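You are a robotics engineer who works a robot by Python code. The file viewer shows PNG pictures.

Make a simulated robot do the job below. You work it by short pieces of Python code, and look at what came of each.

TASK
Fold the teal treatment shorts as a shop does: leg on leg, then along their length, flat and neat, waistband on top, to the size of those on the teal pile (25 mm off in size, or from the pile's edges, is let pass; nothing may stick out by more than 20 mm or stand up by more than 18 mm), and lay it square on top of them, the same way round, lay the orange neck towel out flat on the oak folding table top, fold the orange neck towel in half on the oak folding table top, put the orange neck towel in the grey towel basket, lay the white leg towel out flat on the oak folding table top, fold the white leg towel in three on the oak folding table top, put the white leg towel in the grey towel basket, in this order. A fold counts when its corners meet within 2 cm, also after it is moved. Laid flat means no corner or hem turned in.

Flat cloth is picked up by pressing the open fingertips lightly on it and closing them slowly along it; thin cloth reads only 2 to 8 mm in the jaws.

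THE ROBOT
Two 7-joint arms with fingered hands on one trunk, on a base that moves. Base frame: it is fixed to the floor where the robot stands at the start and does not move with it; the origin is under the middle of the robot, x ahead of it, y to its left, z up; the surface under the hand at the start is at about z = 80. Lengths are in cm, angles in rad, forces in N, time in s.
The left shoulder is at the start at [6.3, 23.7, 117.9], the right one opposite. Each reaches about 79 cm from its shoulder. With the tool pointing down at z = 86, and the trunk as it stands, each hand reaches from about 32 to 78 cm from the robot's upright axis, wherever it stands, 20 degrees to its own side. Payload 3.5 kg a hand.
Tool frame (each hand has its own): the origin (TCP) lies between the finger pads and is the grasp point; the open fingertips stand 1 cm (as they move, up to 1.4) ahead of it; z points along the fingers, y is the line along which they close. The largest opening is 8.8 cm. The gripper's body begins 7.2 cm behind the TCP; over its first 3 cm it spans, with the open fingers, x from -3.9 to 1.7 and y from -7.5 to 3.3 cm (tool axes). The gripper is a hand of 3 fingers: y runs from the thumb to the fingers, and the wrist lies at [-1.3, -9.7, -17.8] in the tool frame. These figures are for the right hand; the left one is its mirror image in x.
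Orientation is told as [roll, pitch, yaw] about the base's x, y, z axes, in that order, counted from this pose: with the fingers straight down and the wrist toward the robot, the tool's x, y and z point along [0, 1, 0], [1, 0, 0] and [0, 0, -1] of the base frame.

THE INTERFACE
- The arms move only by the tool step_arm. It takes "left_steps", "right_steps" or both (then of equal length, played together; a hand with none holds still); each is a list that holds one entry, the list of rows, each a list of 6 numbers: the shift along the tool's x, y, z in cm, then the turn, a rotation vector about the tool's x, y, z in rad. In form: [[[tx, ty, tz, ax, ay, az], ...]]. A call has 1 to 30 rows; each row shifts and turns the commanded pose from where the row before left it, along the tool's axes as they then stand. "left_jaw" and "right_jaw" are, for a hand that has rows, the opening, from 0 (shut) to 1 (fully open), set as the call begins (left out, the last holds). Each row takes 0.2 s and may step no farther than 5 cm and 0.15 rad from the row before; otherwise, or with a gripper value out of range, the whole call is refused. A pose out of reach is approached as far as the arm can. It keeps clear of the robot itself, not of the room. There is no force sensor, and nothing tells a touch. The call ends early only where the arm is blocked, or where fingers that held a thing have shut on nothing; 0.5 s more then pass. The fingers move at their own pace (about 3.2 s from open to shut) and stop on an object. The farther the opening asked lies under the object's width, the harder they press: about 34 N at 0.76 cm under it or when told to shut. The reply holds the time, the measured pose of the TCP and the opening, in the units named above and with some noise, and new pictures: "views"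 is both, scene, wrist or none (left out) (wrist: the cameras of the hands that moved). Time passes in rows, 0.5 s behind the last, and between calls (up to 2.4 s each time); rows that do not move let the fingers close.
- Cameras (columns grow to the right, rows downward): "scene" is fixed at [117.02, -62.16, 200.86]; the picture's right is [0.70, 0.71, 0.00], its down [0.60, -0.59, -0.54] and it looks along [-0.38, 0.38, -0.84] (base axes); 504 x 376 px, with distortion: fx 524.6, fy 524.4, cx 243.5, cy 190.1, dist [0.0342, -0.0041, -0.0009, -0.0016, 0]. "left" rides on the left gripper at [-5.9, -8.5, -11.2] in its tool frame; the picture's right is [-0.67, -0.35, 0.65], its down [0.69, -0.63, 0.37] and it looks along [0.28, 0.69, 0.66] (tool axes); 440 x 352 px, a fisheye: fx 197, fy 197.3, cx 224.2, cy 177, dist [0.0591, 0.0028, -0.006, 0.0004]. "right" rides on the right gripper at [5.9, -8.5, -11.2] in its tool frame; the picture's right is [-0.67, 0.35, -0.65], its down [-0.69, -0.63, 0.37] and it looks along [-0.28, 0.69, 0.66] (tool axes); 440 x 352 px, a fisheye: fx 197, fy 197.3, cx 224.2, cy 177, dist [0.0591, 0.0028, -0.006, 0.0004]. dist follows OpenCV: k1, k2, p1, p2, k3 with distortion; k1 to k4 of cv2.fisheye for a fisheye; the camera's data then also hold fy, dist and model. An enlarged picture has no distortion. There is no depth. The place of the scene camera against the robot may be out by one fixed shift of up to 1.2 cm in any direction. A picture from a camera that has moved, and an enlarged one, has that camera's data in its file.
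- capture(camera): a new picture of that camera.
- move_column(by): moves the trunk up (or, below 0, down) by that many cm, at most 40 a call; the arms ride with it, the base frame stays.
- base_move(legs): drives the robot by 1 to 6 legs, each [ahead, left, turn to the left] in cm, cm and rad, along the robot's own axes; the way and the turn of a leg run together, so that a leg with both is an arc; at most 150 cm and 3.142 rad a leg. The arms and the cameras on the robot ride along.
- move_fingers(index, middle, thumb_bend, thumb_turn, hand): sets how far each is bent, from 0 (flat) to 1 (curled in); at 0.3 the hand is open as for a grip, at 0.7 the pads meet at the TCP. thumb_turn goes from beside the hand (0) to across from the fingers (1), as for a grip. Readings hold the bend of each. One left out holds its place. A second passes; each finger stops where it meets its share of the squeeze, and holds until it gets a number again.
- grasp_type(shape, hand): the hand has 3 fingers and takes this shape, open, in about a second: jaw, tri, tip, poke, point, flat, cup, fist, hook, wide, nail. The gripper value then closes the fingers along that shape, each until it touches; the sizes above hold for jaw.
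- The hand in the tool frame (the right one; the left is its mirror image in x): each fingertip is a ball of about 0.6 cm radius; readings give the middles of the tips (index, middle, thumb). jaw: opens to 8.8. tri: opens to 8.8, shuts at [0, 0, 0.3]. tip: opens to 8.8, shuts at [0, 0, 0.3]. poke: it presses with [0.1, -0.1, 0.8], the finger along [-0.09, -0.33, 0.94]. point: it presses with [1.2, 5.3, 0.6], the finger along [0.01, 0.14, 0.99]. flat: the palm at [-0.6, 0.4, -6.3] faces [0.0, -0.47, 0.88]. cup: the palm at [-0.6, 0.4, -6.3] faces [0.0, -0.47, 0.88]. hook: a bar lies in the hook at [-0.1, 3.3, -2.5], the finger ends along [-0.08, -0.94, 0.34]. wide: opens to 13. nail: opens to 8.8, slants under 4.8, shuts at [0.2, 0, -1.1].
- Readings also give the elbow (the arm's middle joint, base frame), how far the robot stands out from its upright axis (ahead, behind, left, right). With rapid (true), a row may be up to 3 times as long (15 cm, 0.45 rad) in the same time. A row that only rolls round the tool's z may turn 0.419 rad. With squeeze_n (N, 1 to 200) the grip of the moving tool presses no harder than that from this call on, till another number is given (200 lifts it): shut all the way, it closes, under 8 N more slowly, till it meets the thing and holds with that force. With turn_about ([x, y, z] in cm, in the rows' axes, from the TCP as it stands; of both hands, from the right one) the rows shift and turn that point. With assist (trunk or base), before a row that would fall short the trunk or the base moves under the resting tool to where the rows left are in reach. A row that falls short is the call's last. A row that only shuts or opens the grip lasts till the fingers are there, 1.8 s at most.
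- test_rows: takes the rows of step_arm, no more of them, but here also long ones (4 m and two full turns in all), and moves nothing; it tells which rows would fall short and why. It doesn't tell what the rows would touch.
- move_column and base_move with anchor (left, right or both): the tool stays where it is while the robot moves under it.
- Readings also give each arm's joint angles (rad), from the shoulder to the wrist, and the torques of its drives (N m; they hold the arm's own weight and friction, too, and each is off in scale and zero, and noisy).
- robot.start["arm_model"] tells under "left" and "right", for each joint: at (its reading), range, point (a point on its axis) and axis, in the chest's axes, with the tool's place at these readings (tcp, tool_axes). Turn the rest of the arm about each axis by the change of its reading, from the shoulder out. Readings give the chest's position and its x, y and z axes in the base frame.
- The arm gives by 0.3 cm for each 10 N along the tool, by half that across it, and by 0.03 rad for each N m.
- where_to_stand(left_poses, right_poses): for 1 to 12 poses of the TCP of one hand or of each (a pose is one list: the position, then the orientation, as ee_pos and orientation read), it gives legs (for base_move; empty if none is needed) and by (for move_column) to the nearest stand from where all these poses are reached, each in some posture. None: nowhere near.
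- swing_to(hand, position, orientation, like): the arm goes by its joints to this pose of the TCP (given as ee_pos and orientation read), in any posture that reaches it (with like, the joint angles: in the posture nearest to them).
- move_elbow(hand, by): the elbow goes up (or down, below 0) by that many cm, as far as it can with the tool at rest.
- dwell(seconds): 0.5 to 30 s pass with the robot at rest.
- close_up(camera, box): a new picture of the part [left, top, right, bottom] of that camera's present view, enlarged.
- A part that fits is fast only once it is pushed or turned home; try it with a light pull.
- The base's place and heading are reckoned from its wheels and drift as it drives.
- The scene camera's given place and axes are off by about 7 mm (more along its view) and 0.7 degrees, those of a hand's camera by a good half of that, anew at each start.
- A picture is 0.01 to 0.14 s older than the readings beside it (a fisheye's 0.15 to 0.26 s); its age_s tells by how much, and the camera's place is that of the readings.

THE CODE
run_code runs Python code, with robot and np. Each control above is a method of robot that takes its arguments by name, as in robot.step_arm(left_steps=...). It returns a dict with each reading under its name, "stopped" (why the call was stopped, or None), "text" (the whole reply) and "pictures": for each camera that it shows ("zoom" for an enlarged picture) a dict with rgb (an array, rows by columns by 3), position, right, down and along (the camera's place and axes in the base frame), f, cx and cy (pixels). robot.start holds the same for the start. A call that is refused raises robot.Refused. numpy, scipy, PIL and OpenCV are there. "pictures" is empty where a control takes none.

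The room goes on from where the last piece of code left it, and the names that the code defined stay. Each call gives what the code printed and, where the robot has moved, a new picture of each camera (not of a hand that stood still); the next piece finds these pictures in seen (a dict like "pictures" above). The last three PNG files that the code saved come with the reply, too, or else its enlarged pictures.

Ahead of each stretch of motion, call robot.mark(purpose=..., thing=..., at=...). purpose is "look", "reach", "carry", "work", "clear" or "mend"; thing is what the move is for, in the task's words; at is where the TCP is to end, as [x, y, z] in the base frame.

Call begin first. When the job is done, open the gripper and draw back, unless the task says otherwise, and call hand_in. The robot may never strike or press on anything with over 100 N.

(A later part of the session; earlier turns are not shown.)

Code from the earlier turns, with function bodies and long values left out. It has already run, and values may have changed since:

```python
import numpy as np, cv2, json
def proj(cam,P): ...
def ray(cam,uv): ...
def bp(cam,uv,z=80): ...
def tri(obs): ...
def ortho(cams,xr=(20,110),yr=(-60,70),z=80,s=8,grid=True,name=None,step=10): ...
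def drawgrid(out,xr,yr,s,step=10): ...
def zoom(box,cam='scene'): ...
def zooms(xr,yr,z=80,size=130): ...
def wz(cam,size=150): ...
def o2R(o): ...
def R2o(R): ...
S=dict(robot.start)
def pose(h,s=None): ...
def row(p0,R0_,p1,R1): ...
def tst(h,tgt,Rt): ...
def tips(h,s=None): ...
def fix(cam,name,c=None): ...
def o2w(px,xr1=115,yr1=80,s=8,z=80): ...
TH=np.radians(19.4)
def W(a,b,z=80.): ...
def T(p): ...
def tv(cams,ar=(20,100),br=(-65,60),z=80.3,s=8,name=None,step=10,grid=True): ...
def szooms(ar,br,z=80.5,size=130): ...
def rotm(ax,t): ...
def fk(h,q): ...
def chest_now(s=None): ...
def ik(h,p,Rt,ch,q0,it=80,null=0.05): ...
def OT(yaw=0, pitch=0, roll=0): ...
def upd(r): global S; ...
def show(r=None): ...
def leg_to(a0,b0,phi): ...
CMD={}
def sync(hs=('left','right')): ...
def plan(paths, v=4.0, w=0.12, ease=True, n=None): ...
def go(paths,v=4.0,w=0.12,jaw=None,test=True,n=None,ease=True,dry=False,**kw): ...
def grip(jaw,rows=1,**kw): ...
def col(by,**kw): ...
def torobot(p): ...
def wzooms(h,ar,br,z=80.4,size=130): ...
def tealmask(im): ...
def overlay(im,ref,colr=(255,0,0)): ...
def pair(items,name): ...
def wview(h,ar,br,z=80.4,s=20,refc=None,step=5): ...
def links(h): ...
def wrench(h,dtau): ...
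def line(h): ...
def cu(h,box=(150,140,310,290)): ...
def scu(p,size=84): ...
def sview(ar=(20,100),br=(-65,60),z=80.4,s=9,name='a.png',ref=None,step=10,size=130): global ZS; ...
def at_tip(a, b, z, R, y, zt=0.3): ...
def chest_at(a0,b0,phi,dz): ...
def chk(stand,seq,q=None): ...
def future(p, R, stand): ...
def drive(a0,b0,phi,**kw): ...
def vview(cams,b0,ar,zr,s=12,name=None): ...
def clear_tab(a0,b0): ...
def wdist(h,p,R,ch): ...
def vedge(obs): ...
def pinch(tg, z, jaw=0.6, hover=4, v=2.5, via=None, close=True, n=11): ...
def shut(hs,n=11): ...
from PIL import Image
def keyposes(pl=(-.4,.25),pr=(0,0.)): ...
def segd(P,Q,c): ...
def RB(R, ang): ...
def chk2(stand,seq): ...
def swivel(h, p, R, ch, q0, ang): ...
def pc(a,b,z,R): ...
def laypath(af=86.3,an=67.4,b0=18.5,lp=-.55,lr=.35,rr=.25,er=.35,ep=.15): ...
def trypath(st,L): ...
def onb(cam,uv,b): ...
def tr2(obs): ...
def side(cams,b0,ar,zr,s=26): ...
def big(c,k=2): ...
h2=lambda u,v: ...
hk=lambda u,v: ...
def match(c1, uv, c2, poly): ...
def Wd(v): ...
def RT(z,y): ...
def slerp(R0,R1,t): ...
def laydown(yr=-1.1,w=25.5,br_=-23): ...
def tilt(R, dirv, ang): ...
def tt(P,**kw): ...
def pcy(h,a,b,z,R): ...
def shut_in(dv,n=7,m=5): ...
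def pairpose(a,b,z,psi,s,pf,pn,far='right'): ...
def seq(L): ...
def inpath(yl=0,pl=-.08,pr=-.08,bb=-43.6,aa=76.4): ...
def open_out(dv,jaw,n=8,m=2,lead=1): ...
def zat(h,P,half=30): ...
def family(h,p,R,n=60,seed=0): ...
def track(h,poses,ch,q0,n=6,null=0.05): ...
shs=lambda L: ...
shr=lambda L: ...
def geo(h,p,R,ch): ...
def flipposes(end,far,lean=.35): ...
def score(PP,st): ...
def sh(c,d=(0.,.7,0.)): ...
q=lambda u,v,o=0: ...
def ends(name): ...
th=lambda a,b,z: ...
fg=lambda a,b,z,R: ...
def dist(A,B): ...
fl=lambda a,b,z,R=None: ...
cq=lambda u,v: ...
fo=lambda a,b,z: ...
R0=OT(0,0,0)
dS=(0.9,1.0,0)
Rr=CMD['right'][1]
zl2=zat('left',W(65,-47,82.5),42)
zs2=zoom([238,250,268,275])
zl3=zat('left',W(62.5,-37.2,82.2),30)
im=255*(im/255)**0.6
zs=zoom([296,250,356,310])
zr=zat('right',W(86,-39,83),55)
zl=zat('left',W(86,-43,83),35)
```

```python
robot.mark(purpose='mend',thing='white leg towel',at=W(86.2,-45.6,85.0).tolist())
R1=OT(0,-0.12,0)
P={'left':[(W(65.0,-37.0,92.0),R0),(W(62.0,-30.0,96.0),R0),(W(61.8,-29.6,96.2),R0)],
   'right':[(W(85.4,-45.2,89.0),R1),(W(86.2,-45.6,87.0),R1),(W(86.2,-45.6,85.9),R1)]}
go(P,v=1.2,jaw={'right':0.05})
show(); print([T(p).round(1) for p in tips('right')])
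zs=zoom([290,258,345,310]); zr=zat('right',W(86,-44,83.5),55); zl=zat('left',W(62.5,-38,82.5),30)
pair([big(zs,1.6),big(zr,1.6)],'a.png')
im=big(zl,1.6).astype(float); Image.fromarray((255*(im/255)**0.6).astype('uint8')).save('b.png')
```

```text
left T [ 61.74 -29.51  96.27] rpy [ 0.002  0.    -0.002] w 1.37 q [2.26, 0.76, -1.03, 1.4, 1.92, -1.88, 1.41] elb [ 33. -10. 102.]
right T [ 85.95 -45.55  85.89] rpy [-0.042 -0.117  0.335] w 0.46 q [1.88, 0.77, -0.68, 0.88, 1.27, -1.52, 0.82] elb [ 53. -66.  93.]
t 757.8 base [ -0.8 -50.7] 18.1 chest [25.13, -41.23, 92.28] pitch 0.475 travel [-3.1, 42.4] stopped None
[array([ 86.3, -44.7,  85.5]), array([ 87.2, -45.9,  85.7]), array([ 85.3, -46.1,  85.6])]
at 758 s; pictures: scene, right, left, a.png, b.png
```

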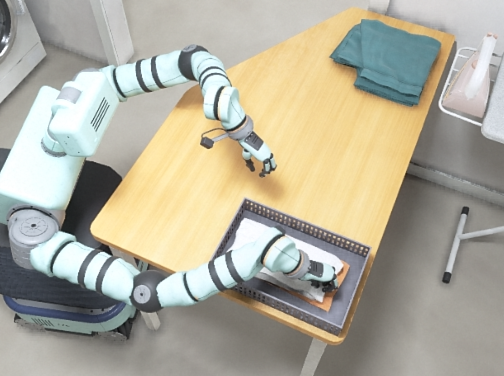

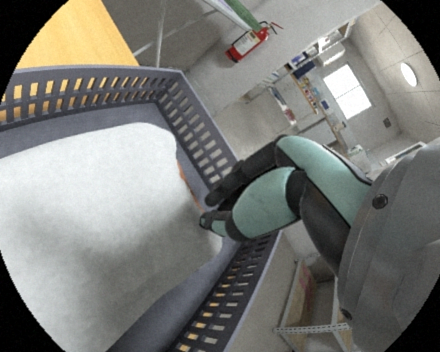

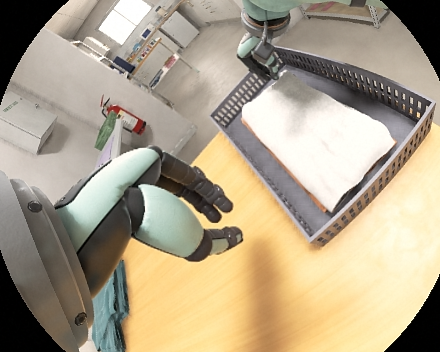

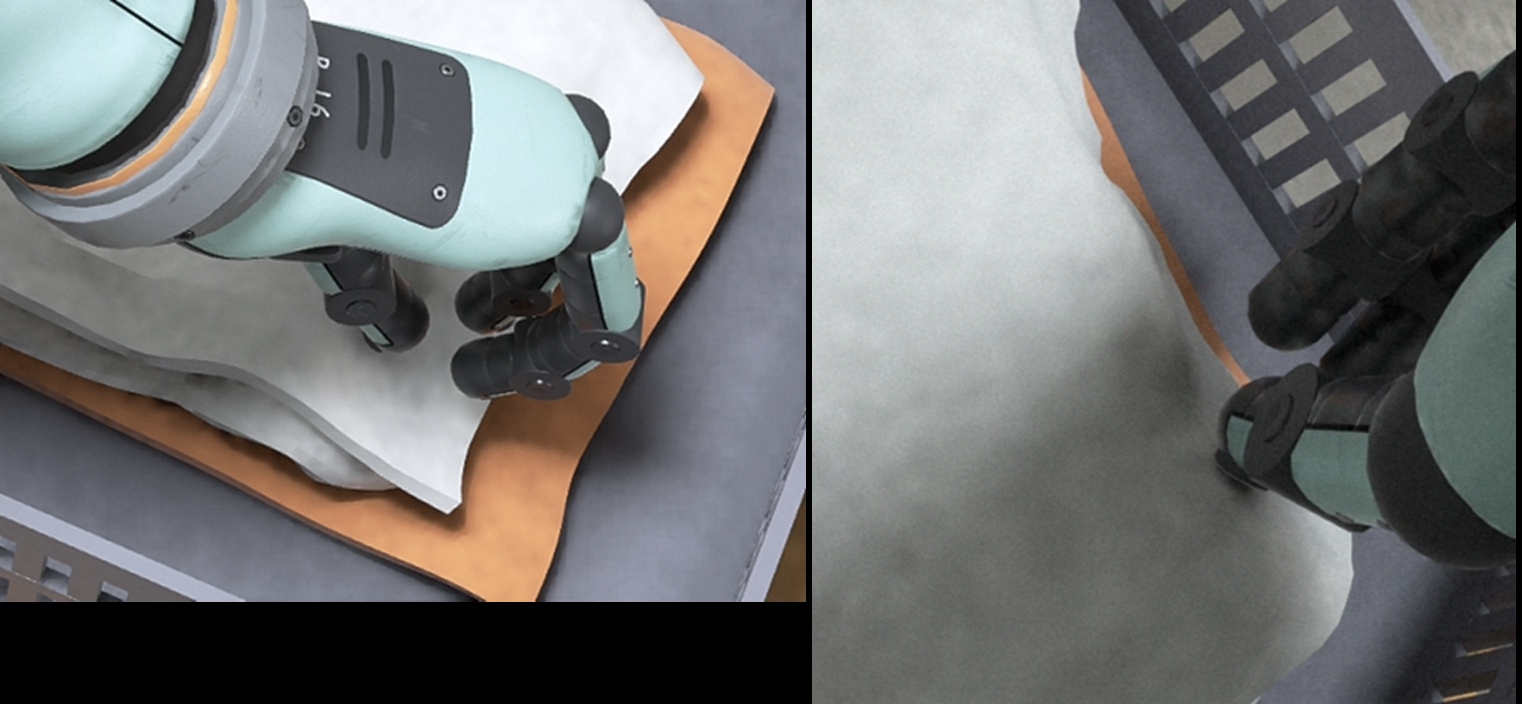

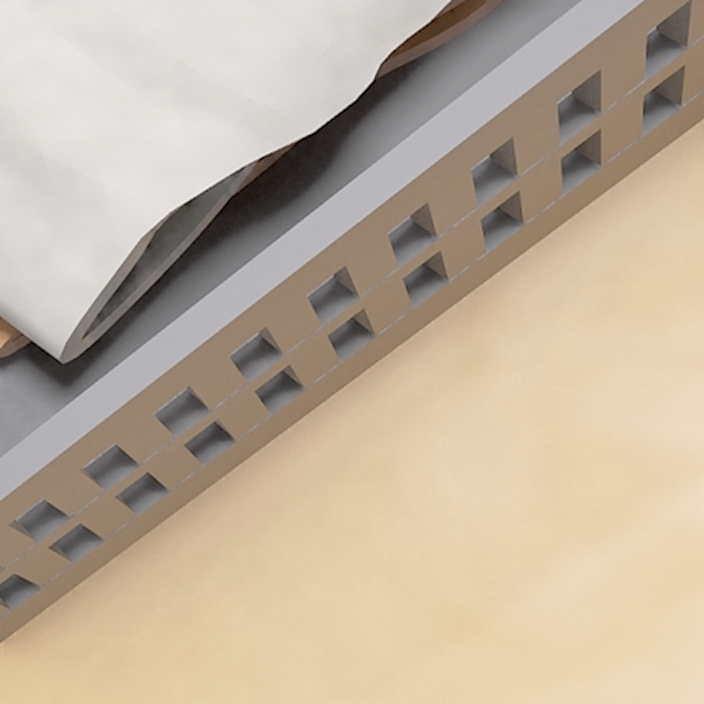

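```python
print(TH)
print(np.round(R1,3)); print(np.round(CMD['right'][1],3)); print(np.round(pose('right')[1],3)); print(np.round(Rr,3))
print(S['text'][:1500])
```

```text
0.3385938748868999
[[-0.624  0.773  0.113]
 [ 0.78   0.624  0.04 ]
 [-0.04   0.113 -0.993]]
[[-0.624  0.773  0.113]
 [ 0.78   0.624  0.04 ]
 [-0.04   0.113 -0.993]]
[[-0.842  0.526  0.117]
 [ 0.533  0.845  0.04 ]
 [-0.078  0.096 -0.992]]
[[-0.333  0.94   0.069]
 [ 0.943  0.333  0.024]
 [ 0.     0.073 -0.997]]
t: 757.8
left_ee_pos: [68.04, -7.33, 96.27]
left_orientation: [0.002, 0.0, 0.337]
left_grip_width: 1.37
left_shape: jaw
left_bend: [0.64, 0.63, 0.63, 1.0]
left_fingertips: [[-0.59, 1.17, 0.34], [0.97, 1.27, 0.38], [-0.03, -1.32, 0.27]]
left_joint angles: [2.255, 0.764, -1.028, 1.401, 1.916, -1.883, 1.408]
left_joint torques: [13.66, 3.65, 5.56, -0.5, -0.3, -0.1, 0.1]
left_elbow: [34.6, 1.9, 102.4]
right_ee_pos: [96.2, -14.41, 85.89]
right_orientation: [-0.042, -0.117, 0.674]
right_grip_width: 0.46
right_shape: jaw
right_bend: [0.67, 0.68, 0.67, 1.0]
right_fingertips: [[0.49, 0.82, 0.48], [-1.01, 0.75, 0.35], [0.01, -0.89, 0.22]]
right_joint angles: [1.883, 0.771, -0.679, 0.881, 1.274, -1.524, 0.822]
right_joint torques: [17.21, 5.65, 4.37, 2.45, -0.1, 0.18, 0.02]
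right_elbow: [72.0, -44.9, 92.7]
left joints allow a turn about the tool's z of: [1.571, -1.571]
right joints allow a turn about the tool's z of: [0.873, -0.524]
trunk travel left (down, up): [-3.1, 42.4]
robot x, y, heading: [16.05, -48.06, 0.654]
stands out: [88.0, 26.0, 35.0, 39.0]
chest position: [25.13, -41.23, 92.28]
chest axes: [[0.7026, 0.5451, -0.4573], [-0.6128, 0.7903, 0.0005], [0.3617, 0.2799, 0.8893]]
at 758 s; pictures: none, as the robot has not moved
```

```python
R0=np.array([[0,1,0],[1,0,0],[0,0,-1.]])
print(np.round(pose('right')[1]-CMD['right'][1],3)); print([T(p).round(1) for p in tips('right')])
zs=zoom([300,278,336,306]); zl=zat('left',W(86,-43,83),22)
pair([big(zs,1.6),big(zl,1.6)],'a.png')
zs_=sh(zs,dS)
for p in tips('right'): print((proj(zs_,p)*1.6).round(), (proj(zl,p)*1.6+[812,0]).round())
```

```text
[[ 0.005  0.003  0.004]
 [ 0.004 -0.005  0.   ]
 [-0.002  0.004  0.001]]
[array([ 86.6, -44.8,  85.5]), array([ 87. , -46.3,  85.7]), array([ 85.1, -45.8,  85.6])]
[538. 113.] [1164.  145.]
[527. 234.] [1219.   42.]
[377. 133.] [1275.  104.]
at 758 s; pictures: a.png
```

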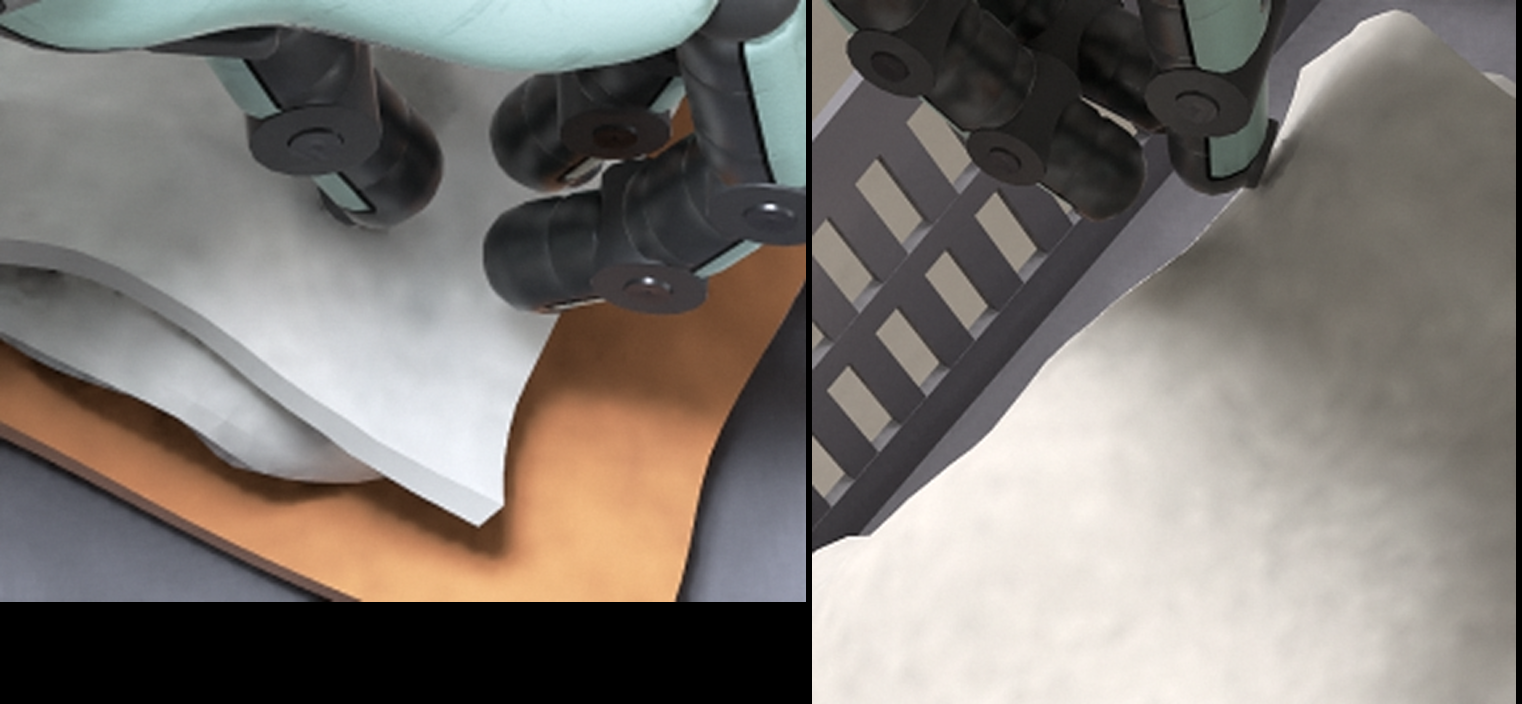

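```python
Rr=CMD['right'][1]
robot.mark(purpose='mend',thing='white leg towel',at=W(83.7,-45.6,84.9).tolist())
go({'right':[(W(85.8,-45.6,85.25),Rr),(W(83.7,-45.6,84.9),Rr)]},v=0.35)
print(line('right'))
zs=zoom([292,272,336,306]); zl=zat('left',W(84,-43,83),30)
pair([big(zs,1.6),big(zl,1.6)],'a.png')
```

```text
r z 84.91 dz 0.01 a 83.47 b -45.53 tq [16.28, 5.65, 4.77, 1.8, -0.07, 0.11, 0.07] tipz [84.51 84.69 84.59]
at 760 s; pictures: scene, right, a.png
```

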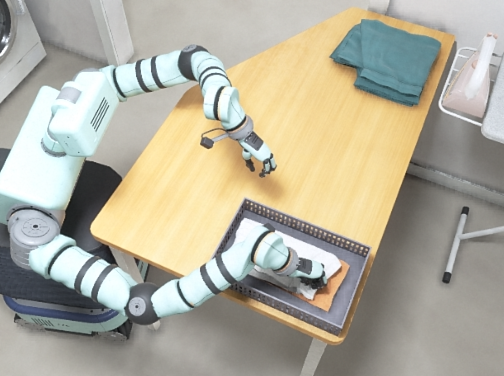

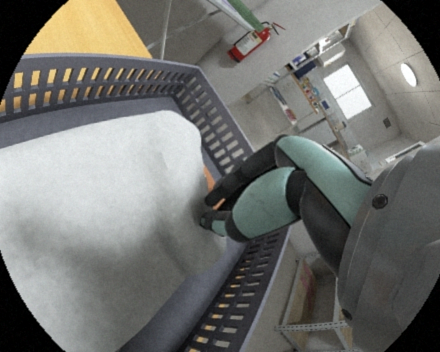

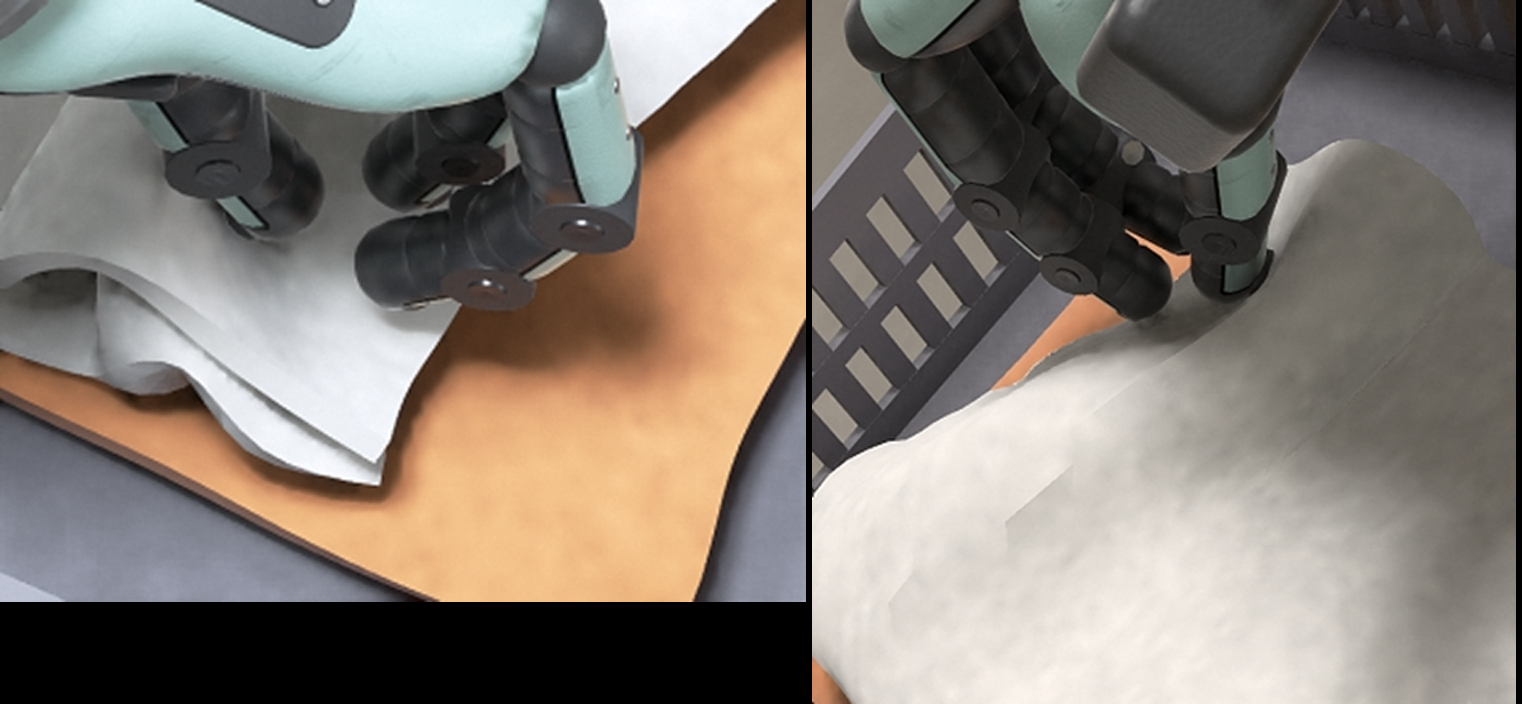

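```python
zs=zoom([280,250,355,310]); zr=zat('right',W(85,-42,83),70); zs2=zoom([316,262,346,286])
pair([big(zs,1.6),big(zr,1.6)],'a.png'); Image.fromarray(big(zs2,1.6)).save('b.png')
zs_=sh(zs,dS)
```

```text
at 760 s; pictures: a.png, b.png
```

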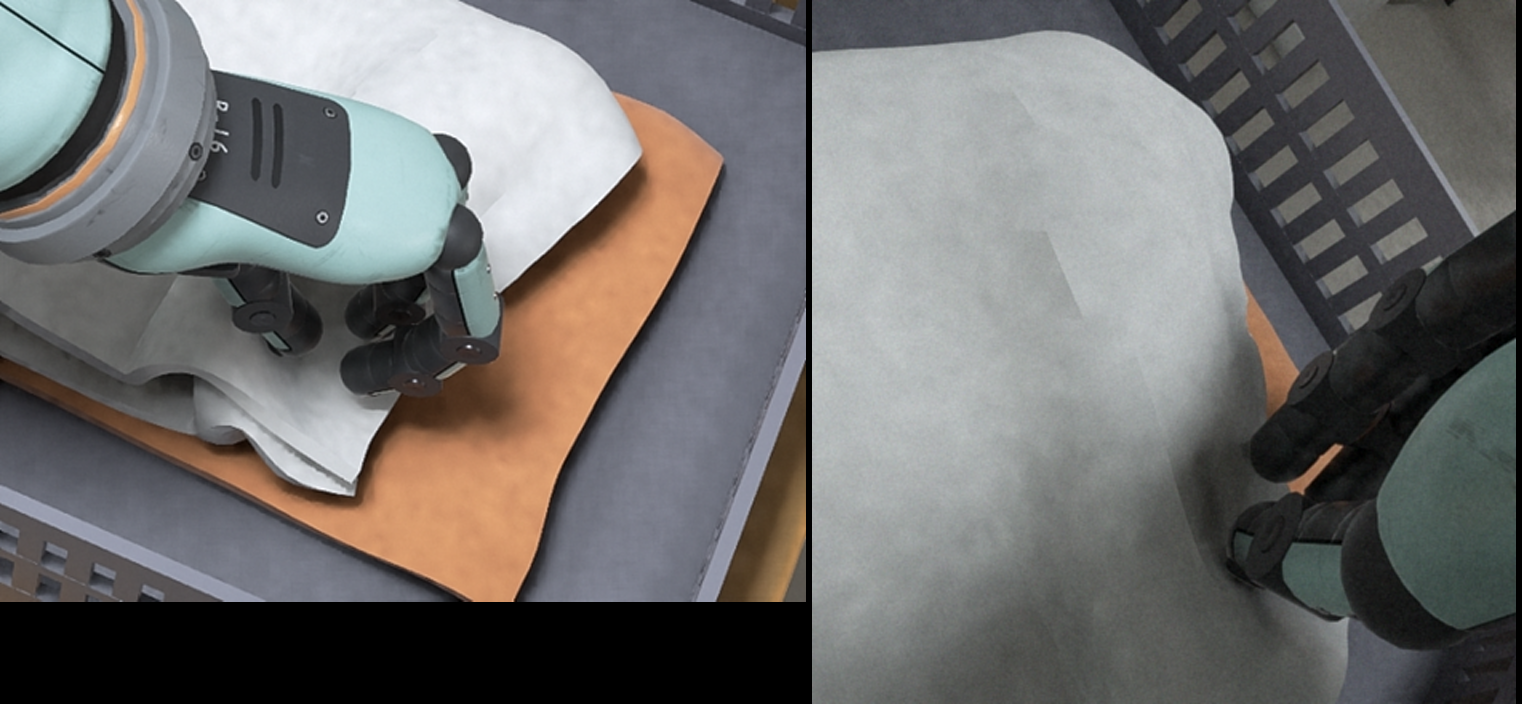

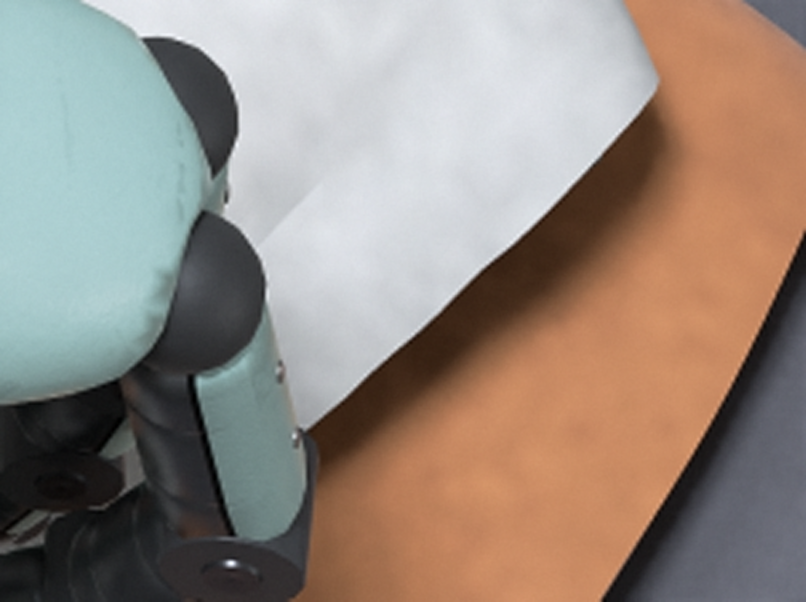

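```python
robot.mark(purpose='mend',thing='white leg towel',at=W(82.3,-45.3,84.1).tolist())
go({'right':[(W(82.3,-45.3,84.1),Rr)]},v=0.35)
print(line('right'))
zs=zoom([280,250,355,310]); zl=zat('left',W(83,-40,83),36)
pair([big(zs,1.6),big(zl,1.6)],'a.png')
```

```text
r z 84.09 dz -0.01 a 82.00 b -45.27 tq [15.97, 4.85, 4.85, 1.45, 0.05, 0.1, -0.01] tipz [83.69 83.87 83.7 ]
at 762 s; pictures: scene, right, a.png
```

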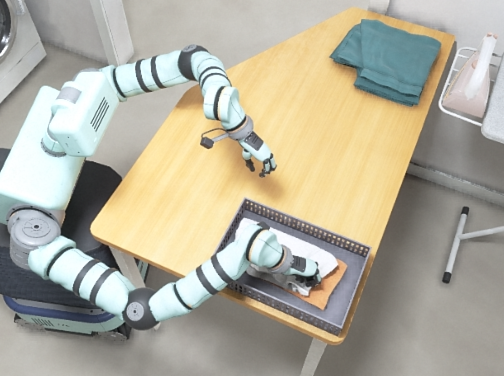

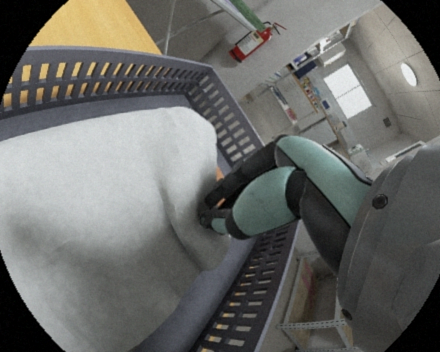

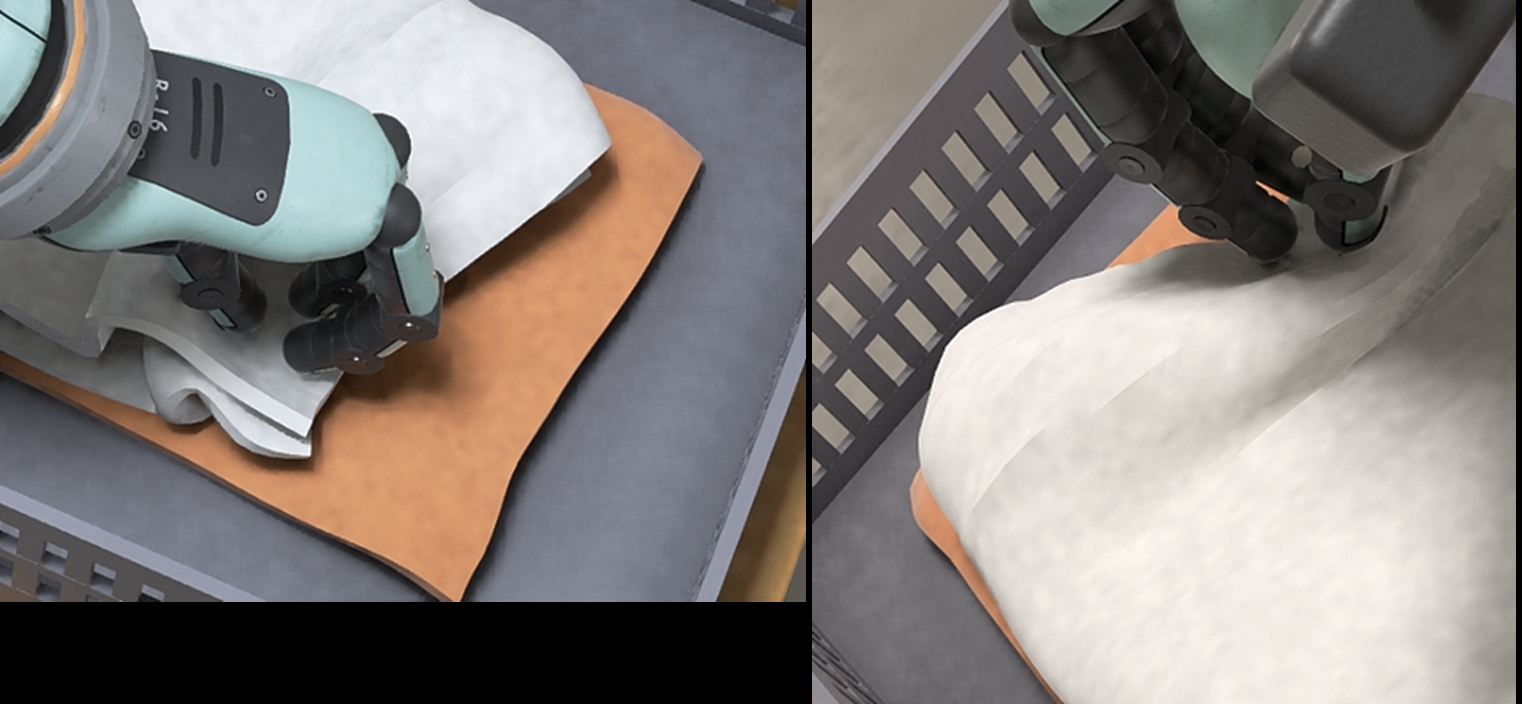

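```python
zs1=zoom([314,258,342,284]); zs2=zoom([290,276,322,302])
f=lambda c:(255*(big(c,1.6).astype(float)/255)**0.75).astype('uint8')
pair([f(zs1),f(zs2)],'a.png')
zr=zat('right',W(84.5,-43,82.5),45); Image.fromarray(big(zr,1.6)).save('b.png')
```

```text
at 762 s; pictures: a.png, b.png
```

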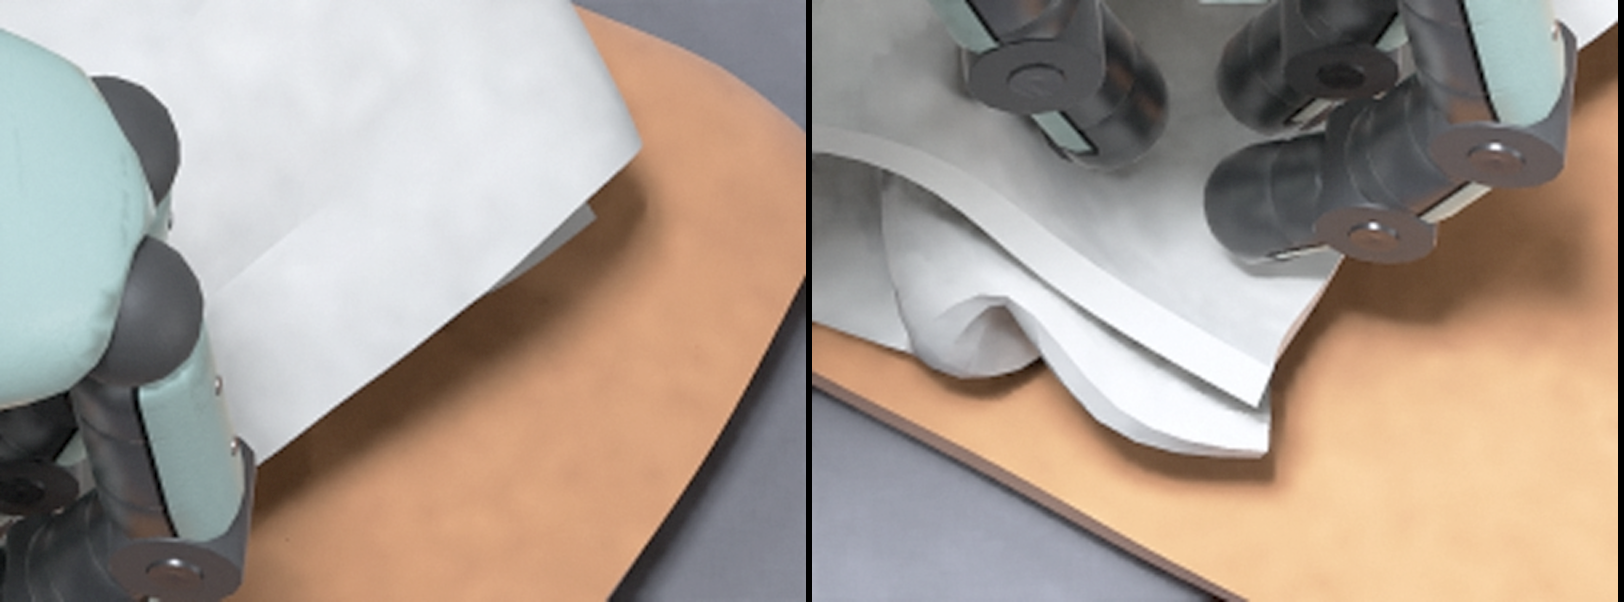

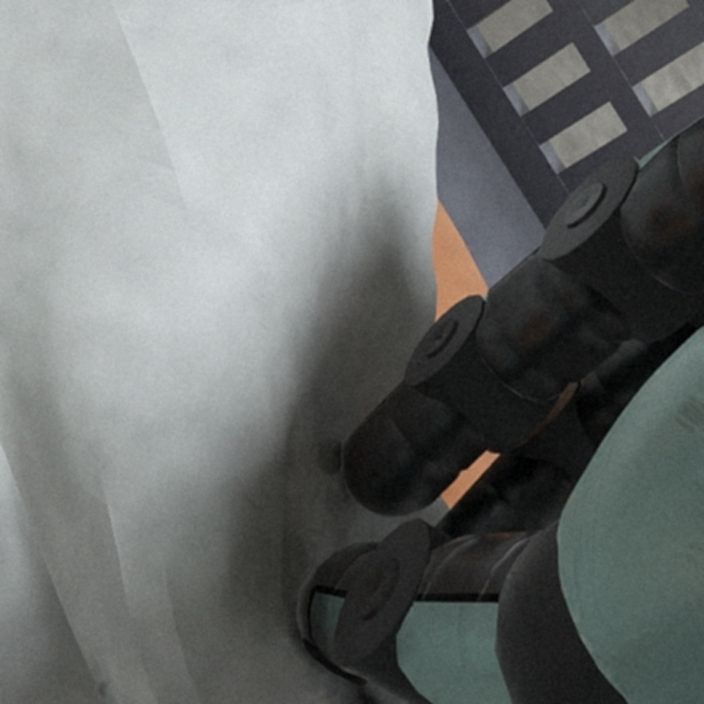

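```python
robot.mark(purpose='mend',thing='white leg towel',at=W(86.3,-45.6,83.9).tolist())
go({'right':[(W(84.3,-45.5,84.05),Rr),(W(86.3,-45.6,83.9),Rr)]},v=0.4)
print(line('right'))
zs=zoom([280,250,355,310]); zl=zat('left',W(83,-40,83),36)
pair([big(zs,1.6),big(zl,1.6)],'a.png')
```

```text
r z 83.92 dz 0.02 a 86.03 b -45.51 tq [17.71, 5.48, 4.24, 2.31, -0.16, 0.24, 0.06] tipz [83.52 83.7  83.49]
at 765 s; pictures: scene, right, a.png
```

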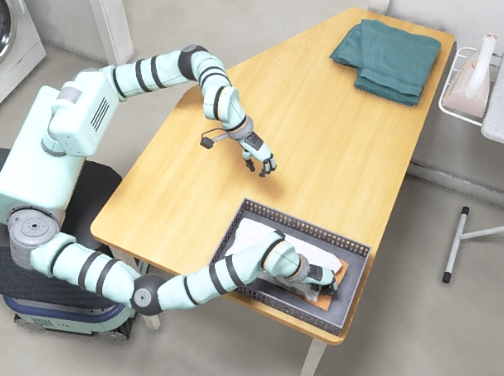

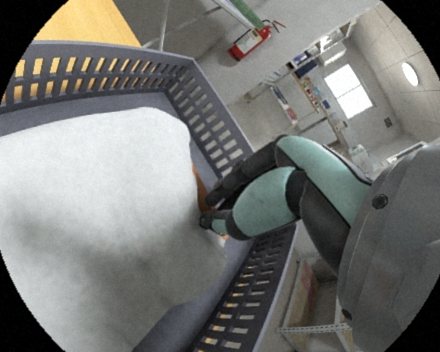

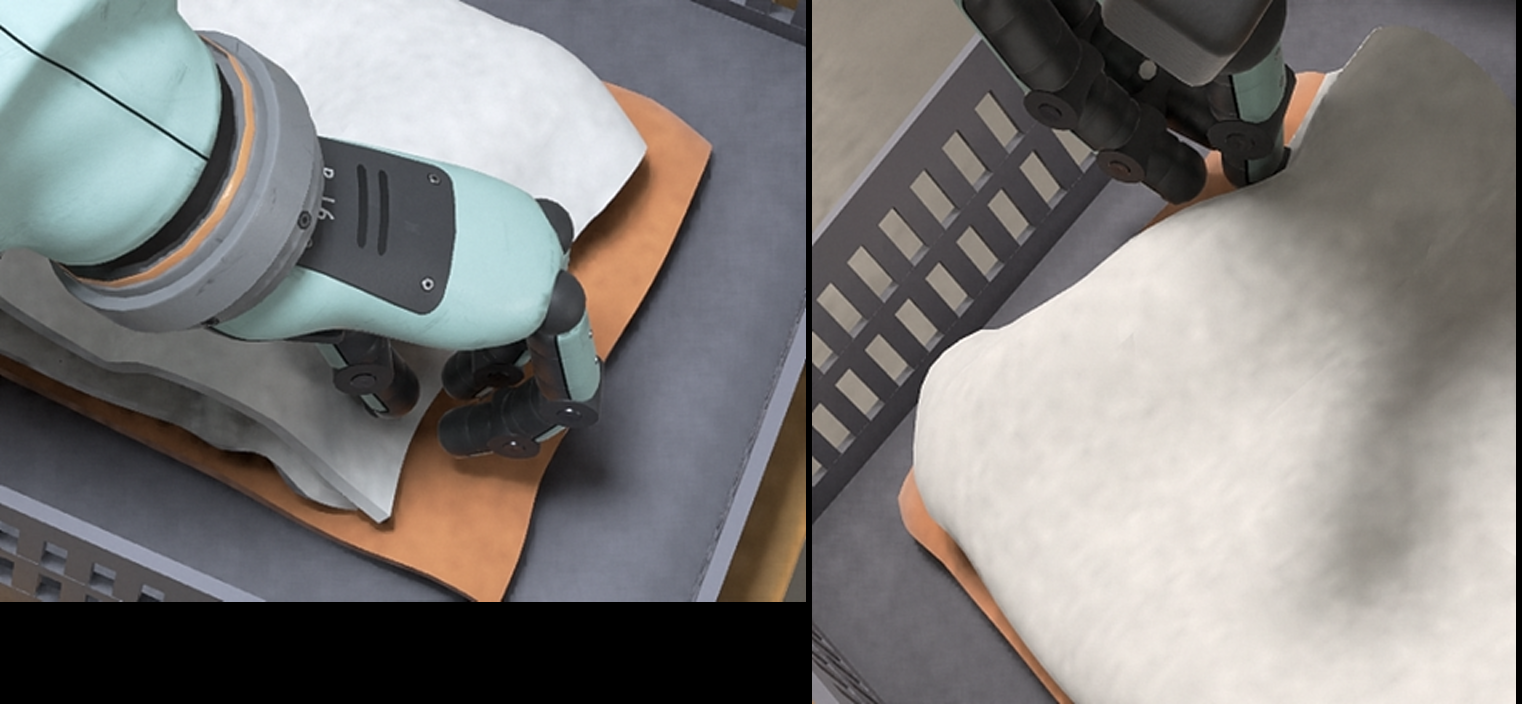

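```python
robot.mark(purpose='mend',thing='white leg towel',at=W(83.0,-42.0,88.5).tolist())
R2=OT(0.2,-0.08,0)
go({'right':[(W(86.2,-45.4,86.3),Rr),(W(83.0,-42.0,88.8),R2)]},v=1.0)
print(line('right'))
zs=zoom([280,250,355,310]); zl=zat('left',W(83,-40,83),36); zr=zat('right',W(84,-42,83),75)
pair([big(zs,1.6),big(zl,1.6)],'a.png'); zs2=zoom([300,276,336,306]); pair([big(zr,1.6),big(zs2,1.6)],'b.png')
```

```text
r z 88.84 dz 0.04 a 82.67 b -41.92 tq [16.94, 5.7, 4.54, 2.22, -0.09, 0.09, 0.04] tipz [88.43 88.56 88.43]
at 767 s; pictures: scene, right, a.png, b.png
```

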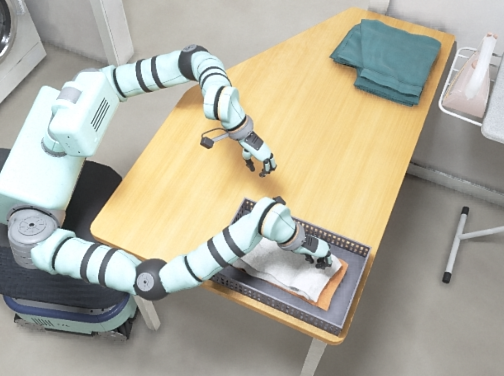

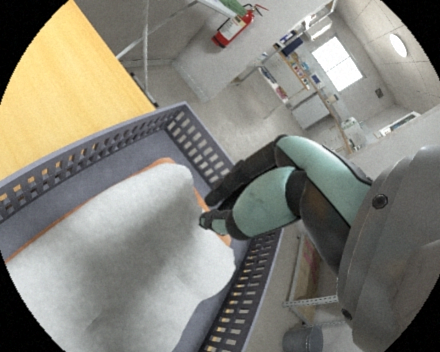

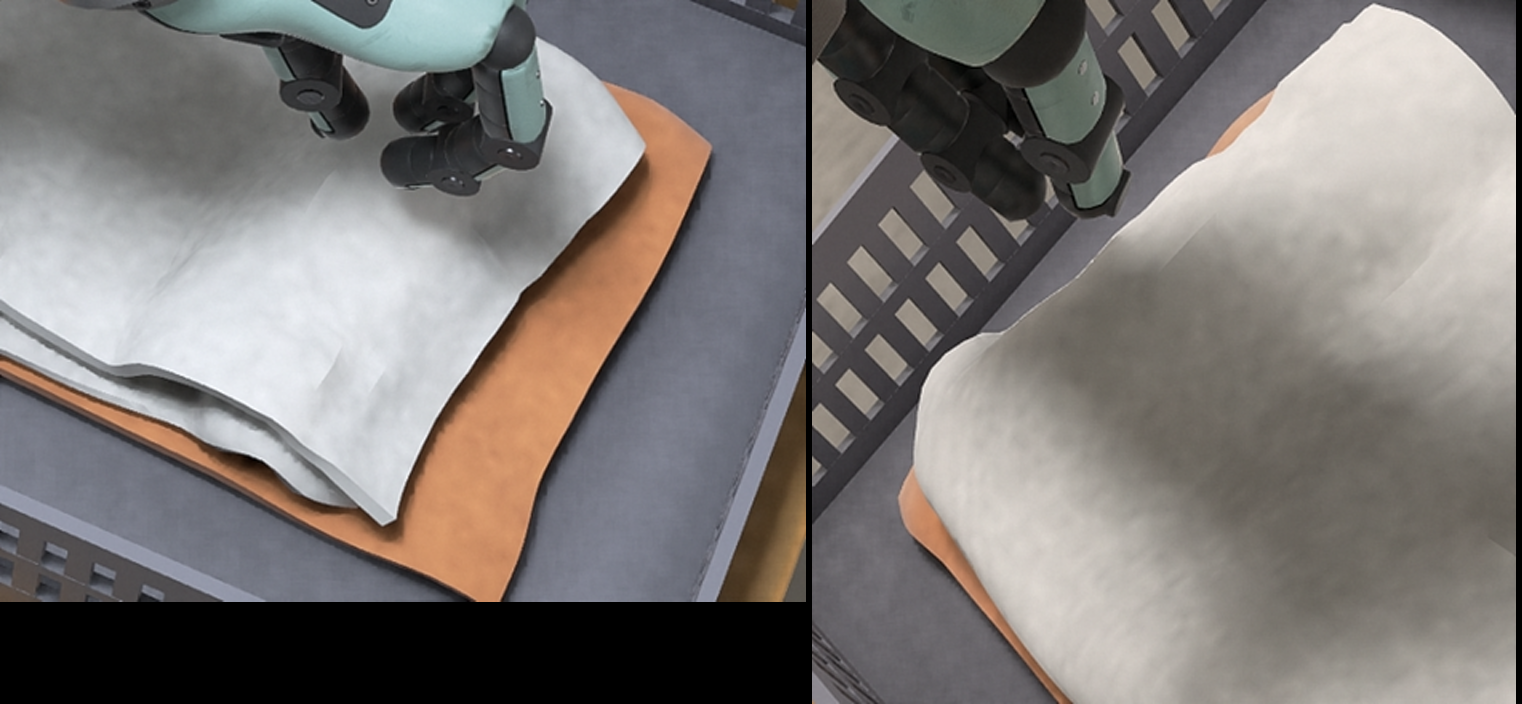

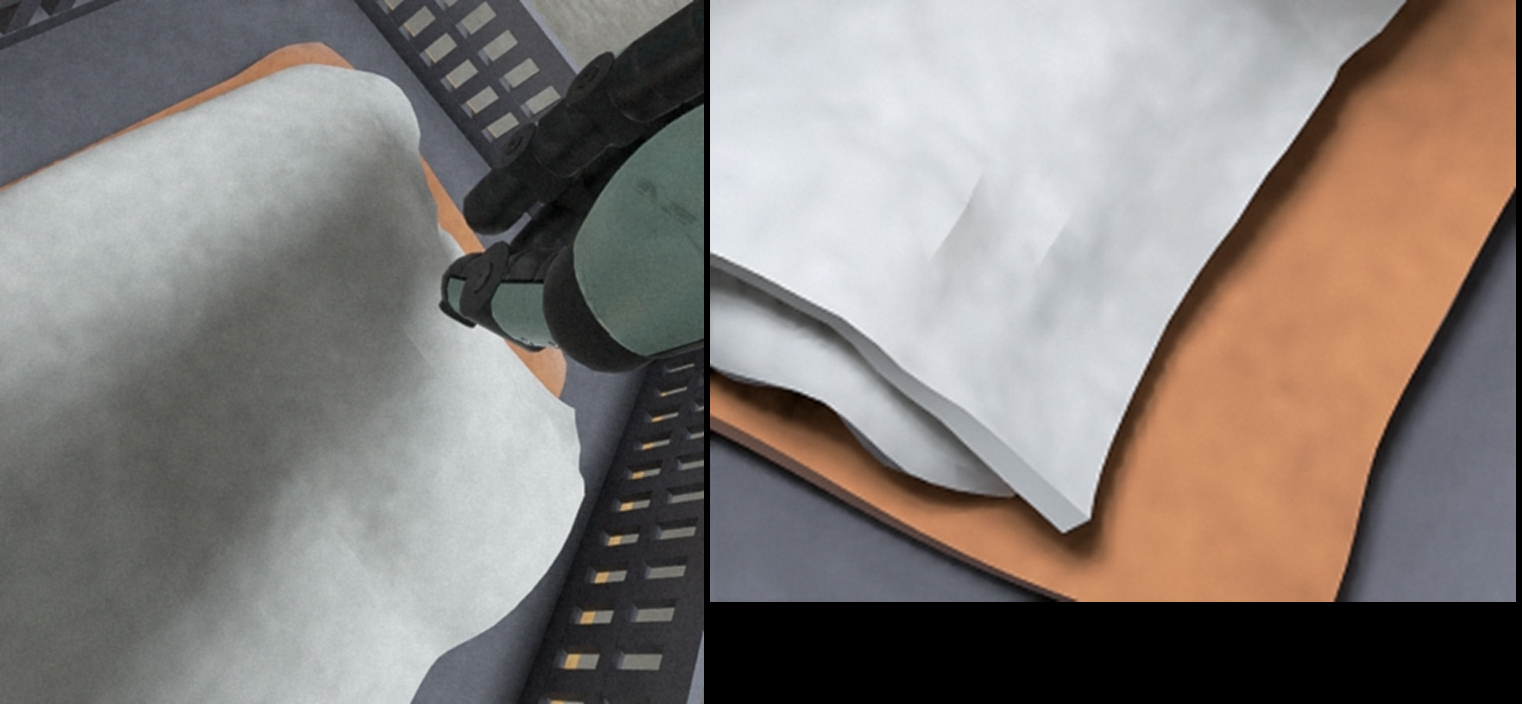

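```python
zs_=sh(zs,dS)
print('notch',tr2([(zs_,q(522,293)),(zr,q(437,230))]))
print('corner',tr2([(zs_,q(396,520)),(zr,q(574,407))]), tr2([(zs_,q(396,520)),(zl,q(1372,5,812))]))
print('orange far-left',tr2([(zs_,q(711,147)),(zr,q(322,43))]))
print('tips',[T(p).round(1) for p in tips('right')],[ (proj(zs_,p)*1.6).round() for p in tips('right')],[ (proj(zr,p)*1.6).round() for p in tips('right')])
for z in (82,82.5,83,83.5,84,84.5): print(z,'f2',T(bp(zs_,q(646,150),z)).round(1),(proj(zr,bp(zs_,q(646,150),z))*1.6).round(),(proj(zl,bp(zs_,q(646,150),z))*1.6+[812,0]).round(),'hem',T(bp(zs_,q(270,415),z)).round(1),(proj(zr,bp(zs_,q(270,415),z))*1.6).round())
zb=zoom([205,195,375,335]); Image.fromarray(big(zb,2)).save('a.png')
```

```text
notch (array([ 87.3, -41.8,  82.2]), (array([0.04, 0.04]),))
corner (array([ 86.7, -48.6,  82.6]), (array([0.12, 0.12]),)) (array([ 86.6, -49. ,  83.1]), (array([0.12, 0.12]),))
orange far-left (array([ 90.1, -35.1,  80.4]), (array([0.12, 0.12]),))
tips [array([ 83.4, -41.3,  88.4]), array([ 83.6, -42.8,  88.6]), array([ 81.8, -42. ,  88.4])] [array([413., 100.]), array([399., 154.]), array([337., 101.])] [array([506., 217.]), array([557., 264.]), array([493., 294.])]
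82 f2 [ 88.6 -36.9  82. ] [356.  84.] [967. 428.] hem [ 82.9 -47.3  82. ] [474. 487.]
82.5 f2 [ 88.6 -37.1  82.5] [371.  83.] [963. 409.] hem [ 83.  -47.5  82.5] [492. 489.]
83 f2 [ 88.7 -37.4  83. ] [385.  82.] [958. 389.] hem [ 83.  -47.7  83. ] [510. 491.]
83.5 f2 [ 88.7 -37.6  83.5] [400.  81.] [954. 369.] hem [ 83.  -47.9  83.5] [529. 494.]
84 f2 [ 88.7 -37.9  84. ] [416.  80.] [949. 348.] hem [ 83.1 -48.1  84. ] [548. 496.]
84.5 f2 [ 88.7 -38.1  84.5] [432.  79.] [944. 327.] hem [ 83.1 -48.3  84.5] [567. 498.]
at 767 s; pictures: a.png
```

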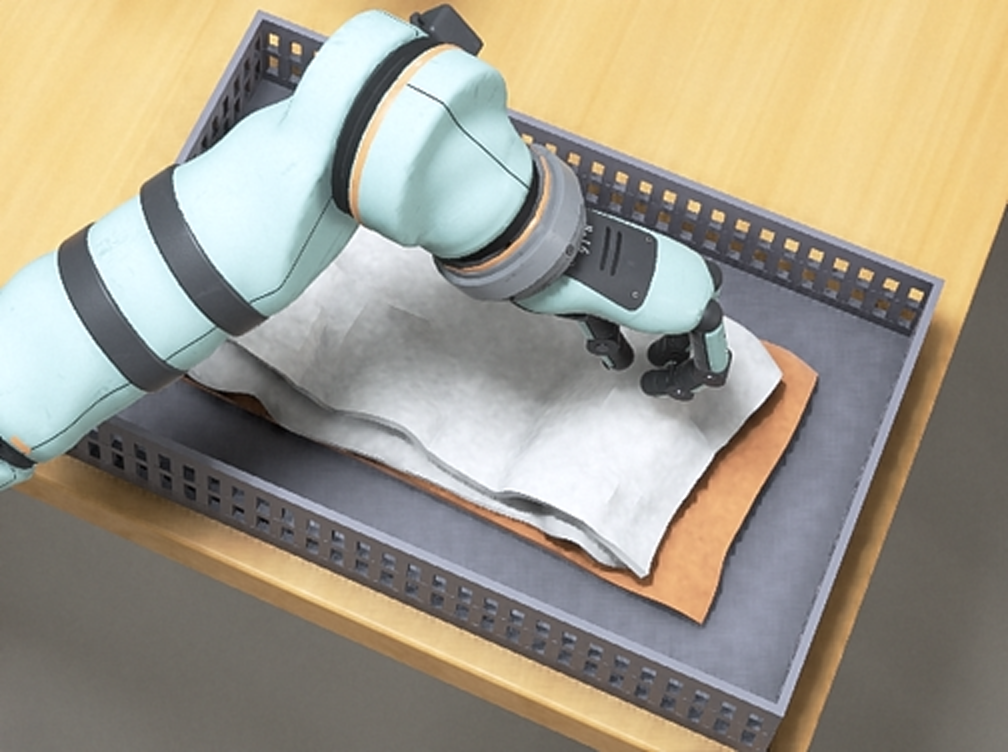

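```python
za=zoom([238,255,290,300]); zb=zoom([280,270,330,310])
pair([big(za,1.6),big(zb,1.6)],'a.png')
zn=zat('left',W(65,-42,82.5),48); Image.fromarray(big(zn,2)).save('b.png')
```

```text
at 767 s; pictures: a.png, b.png
```

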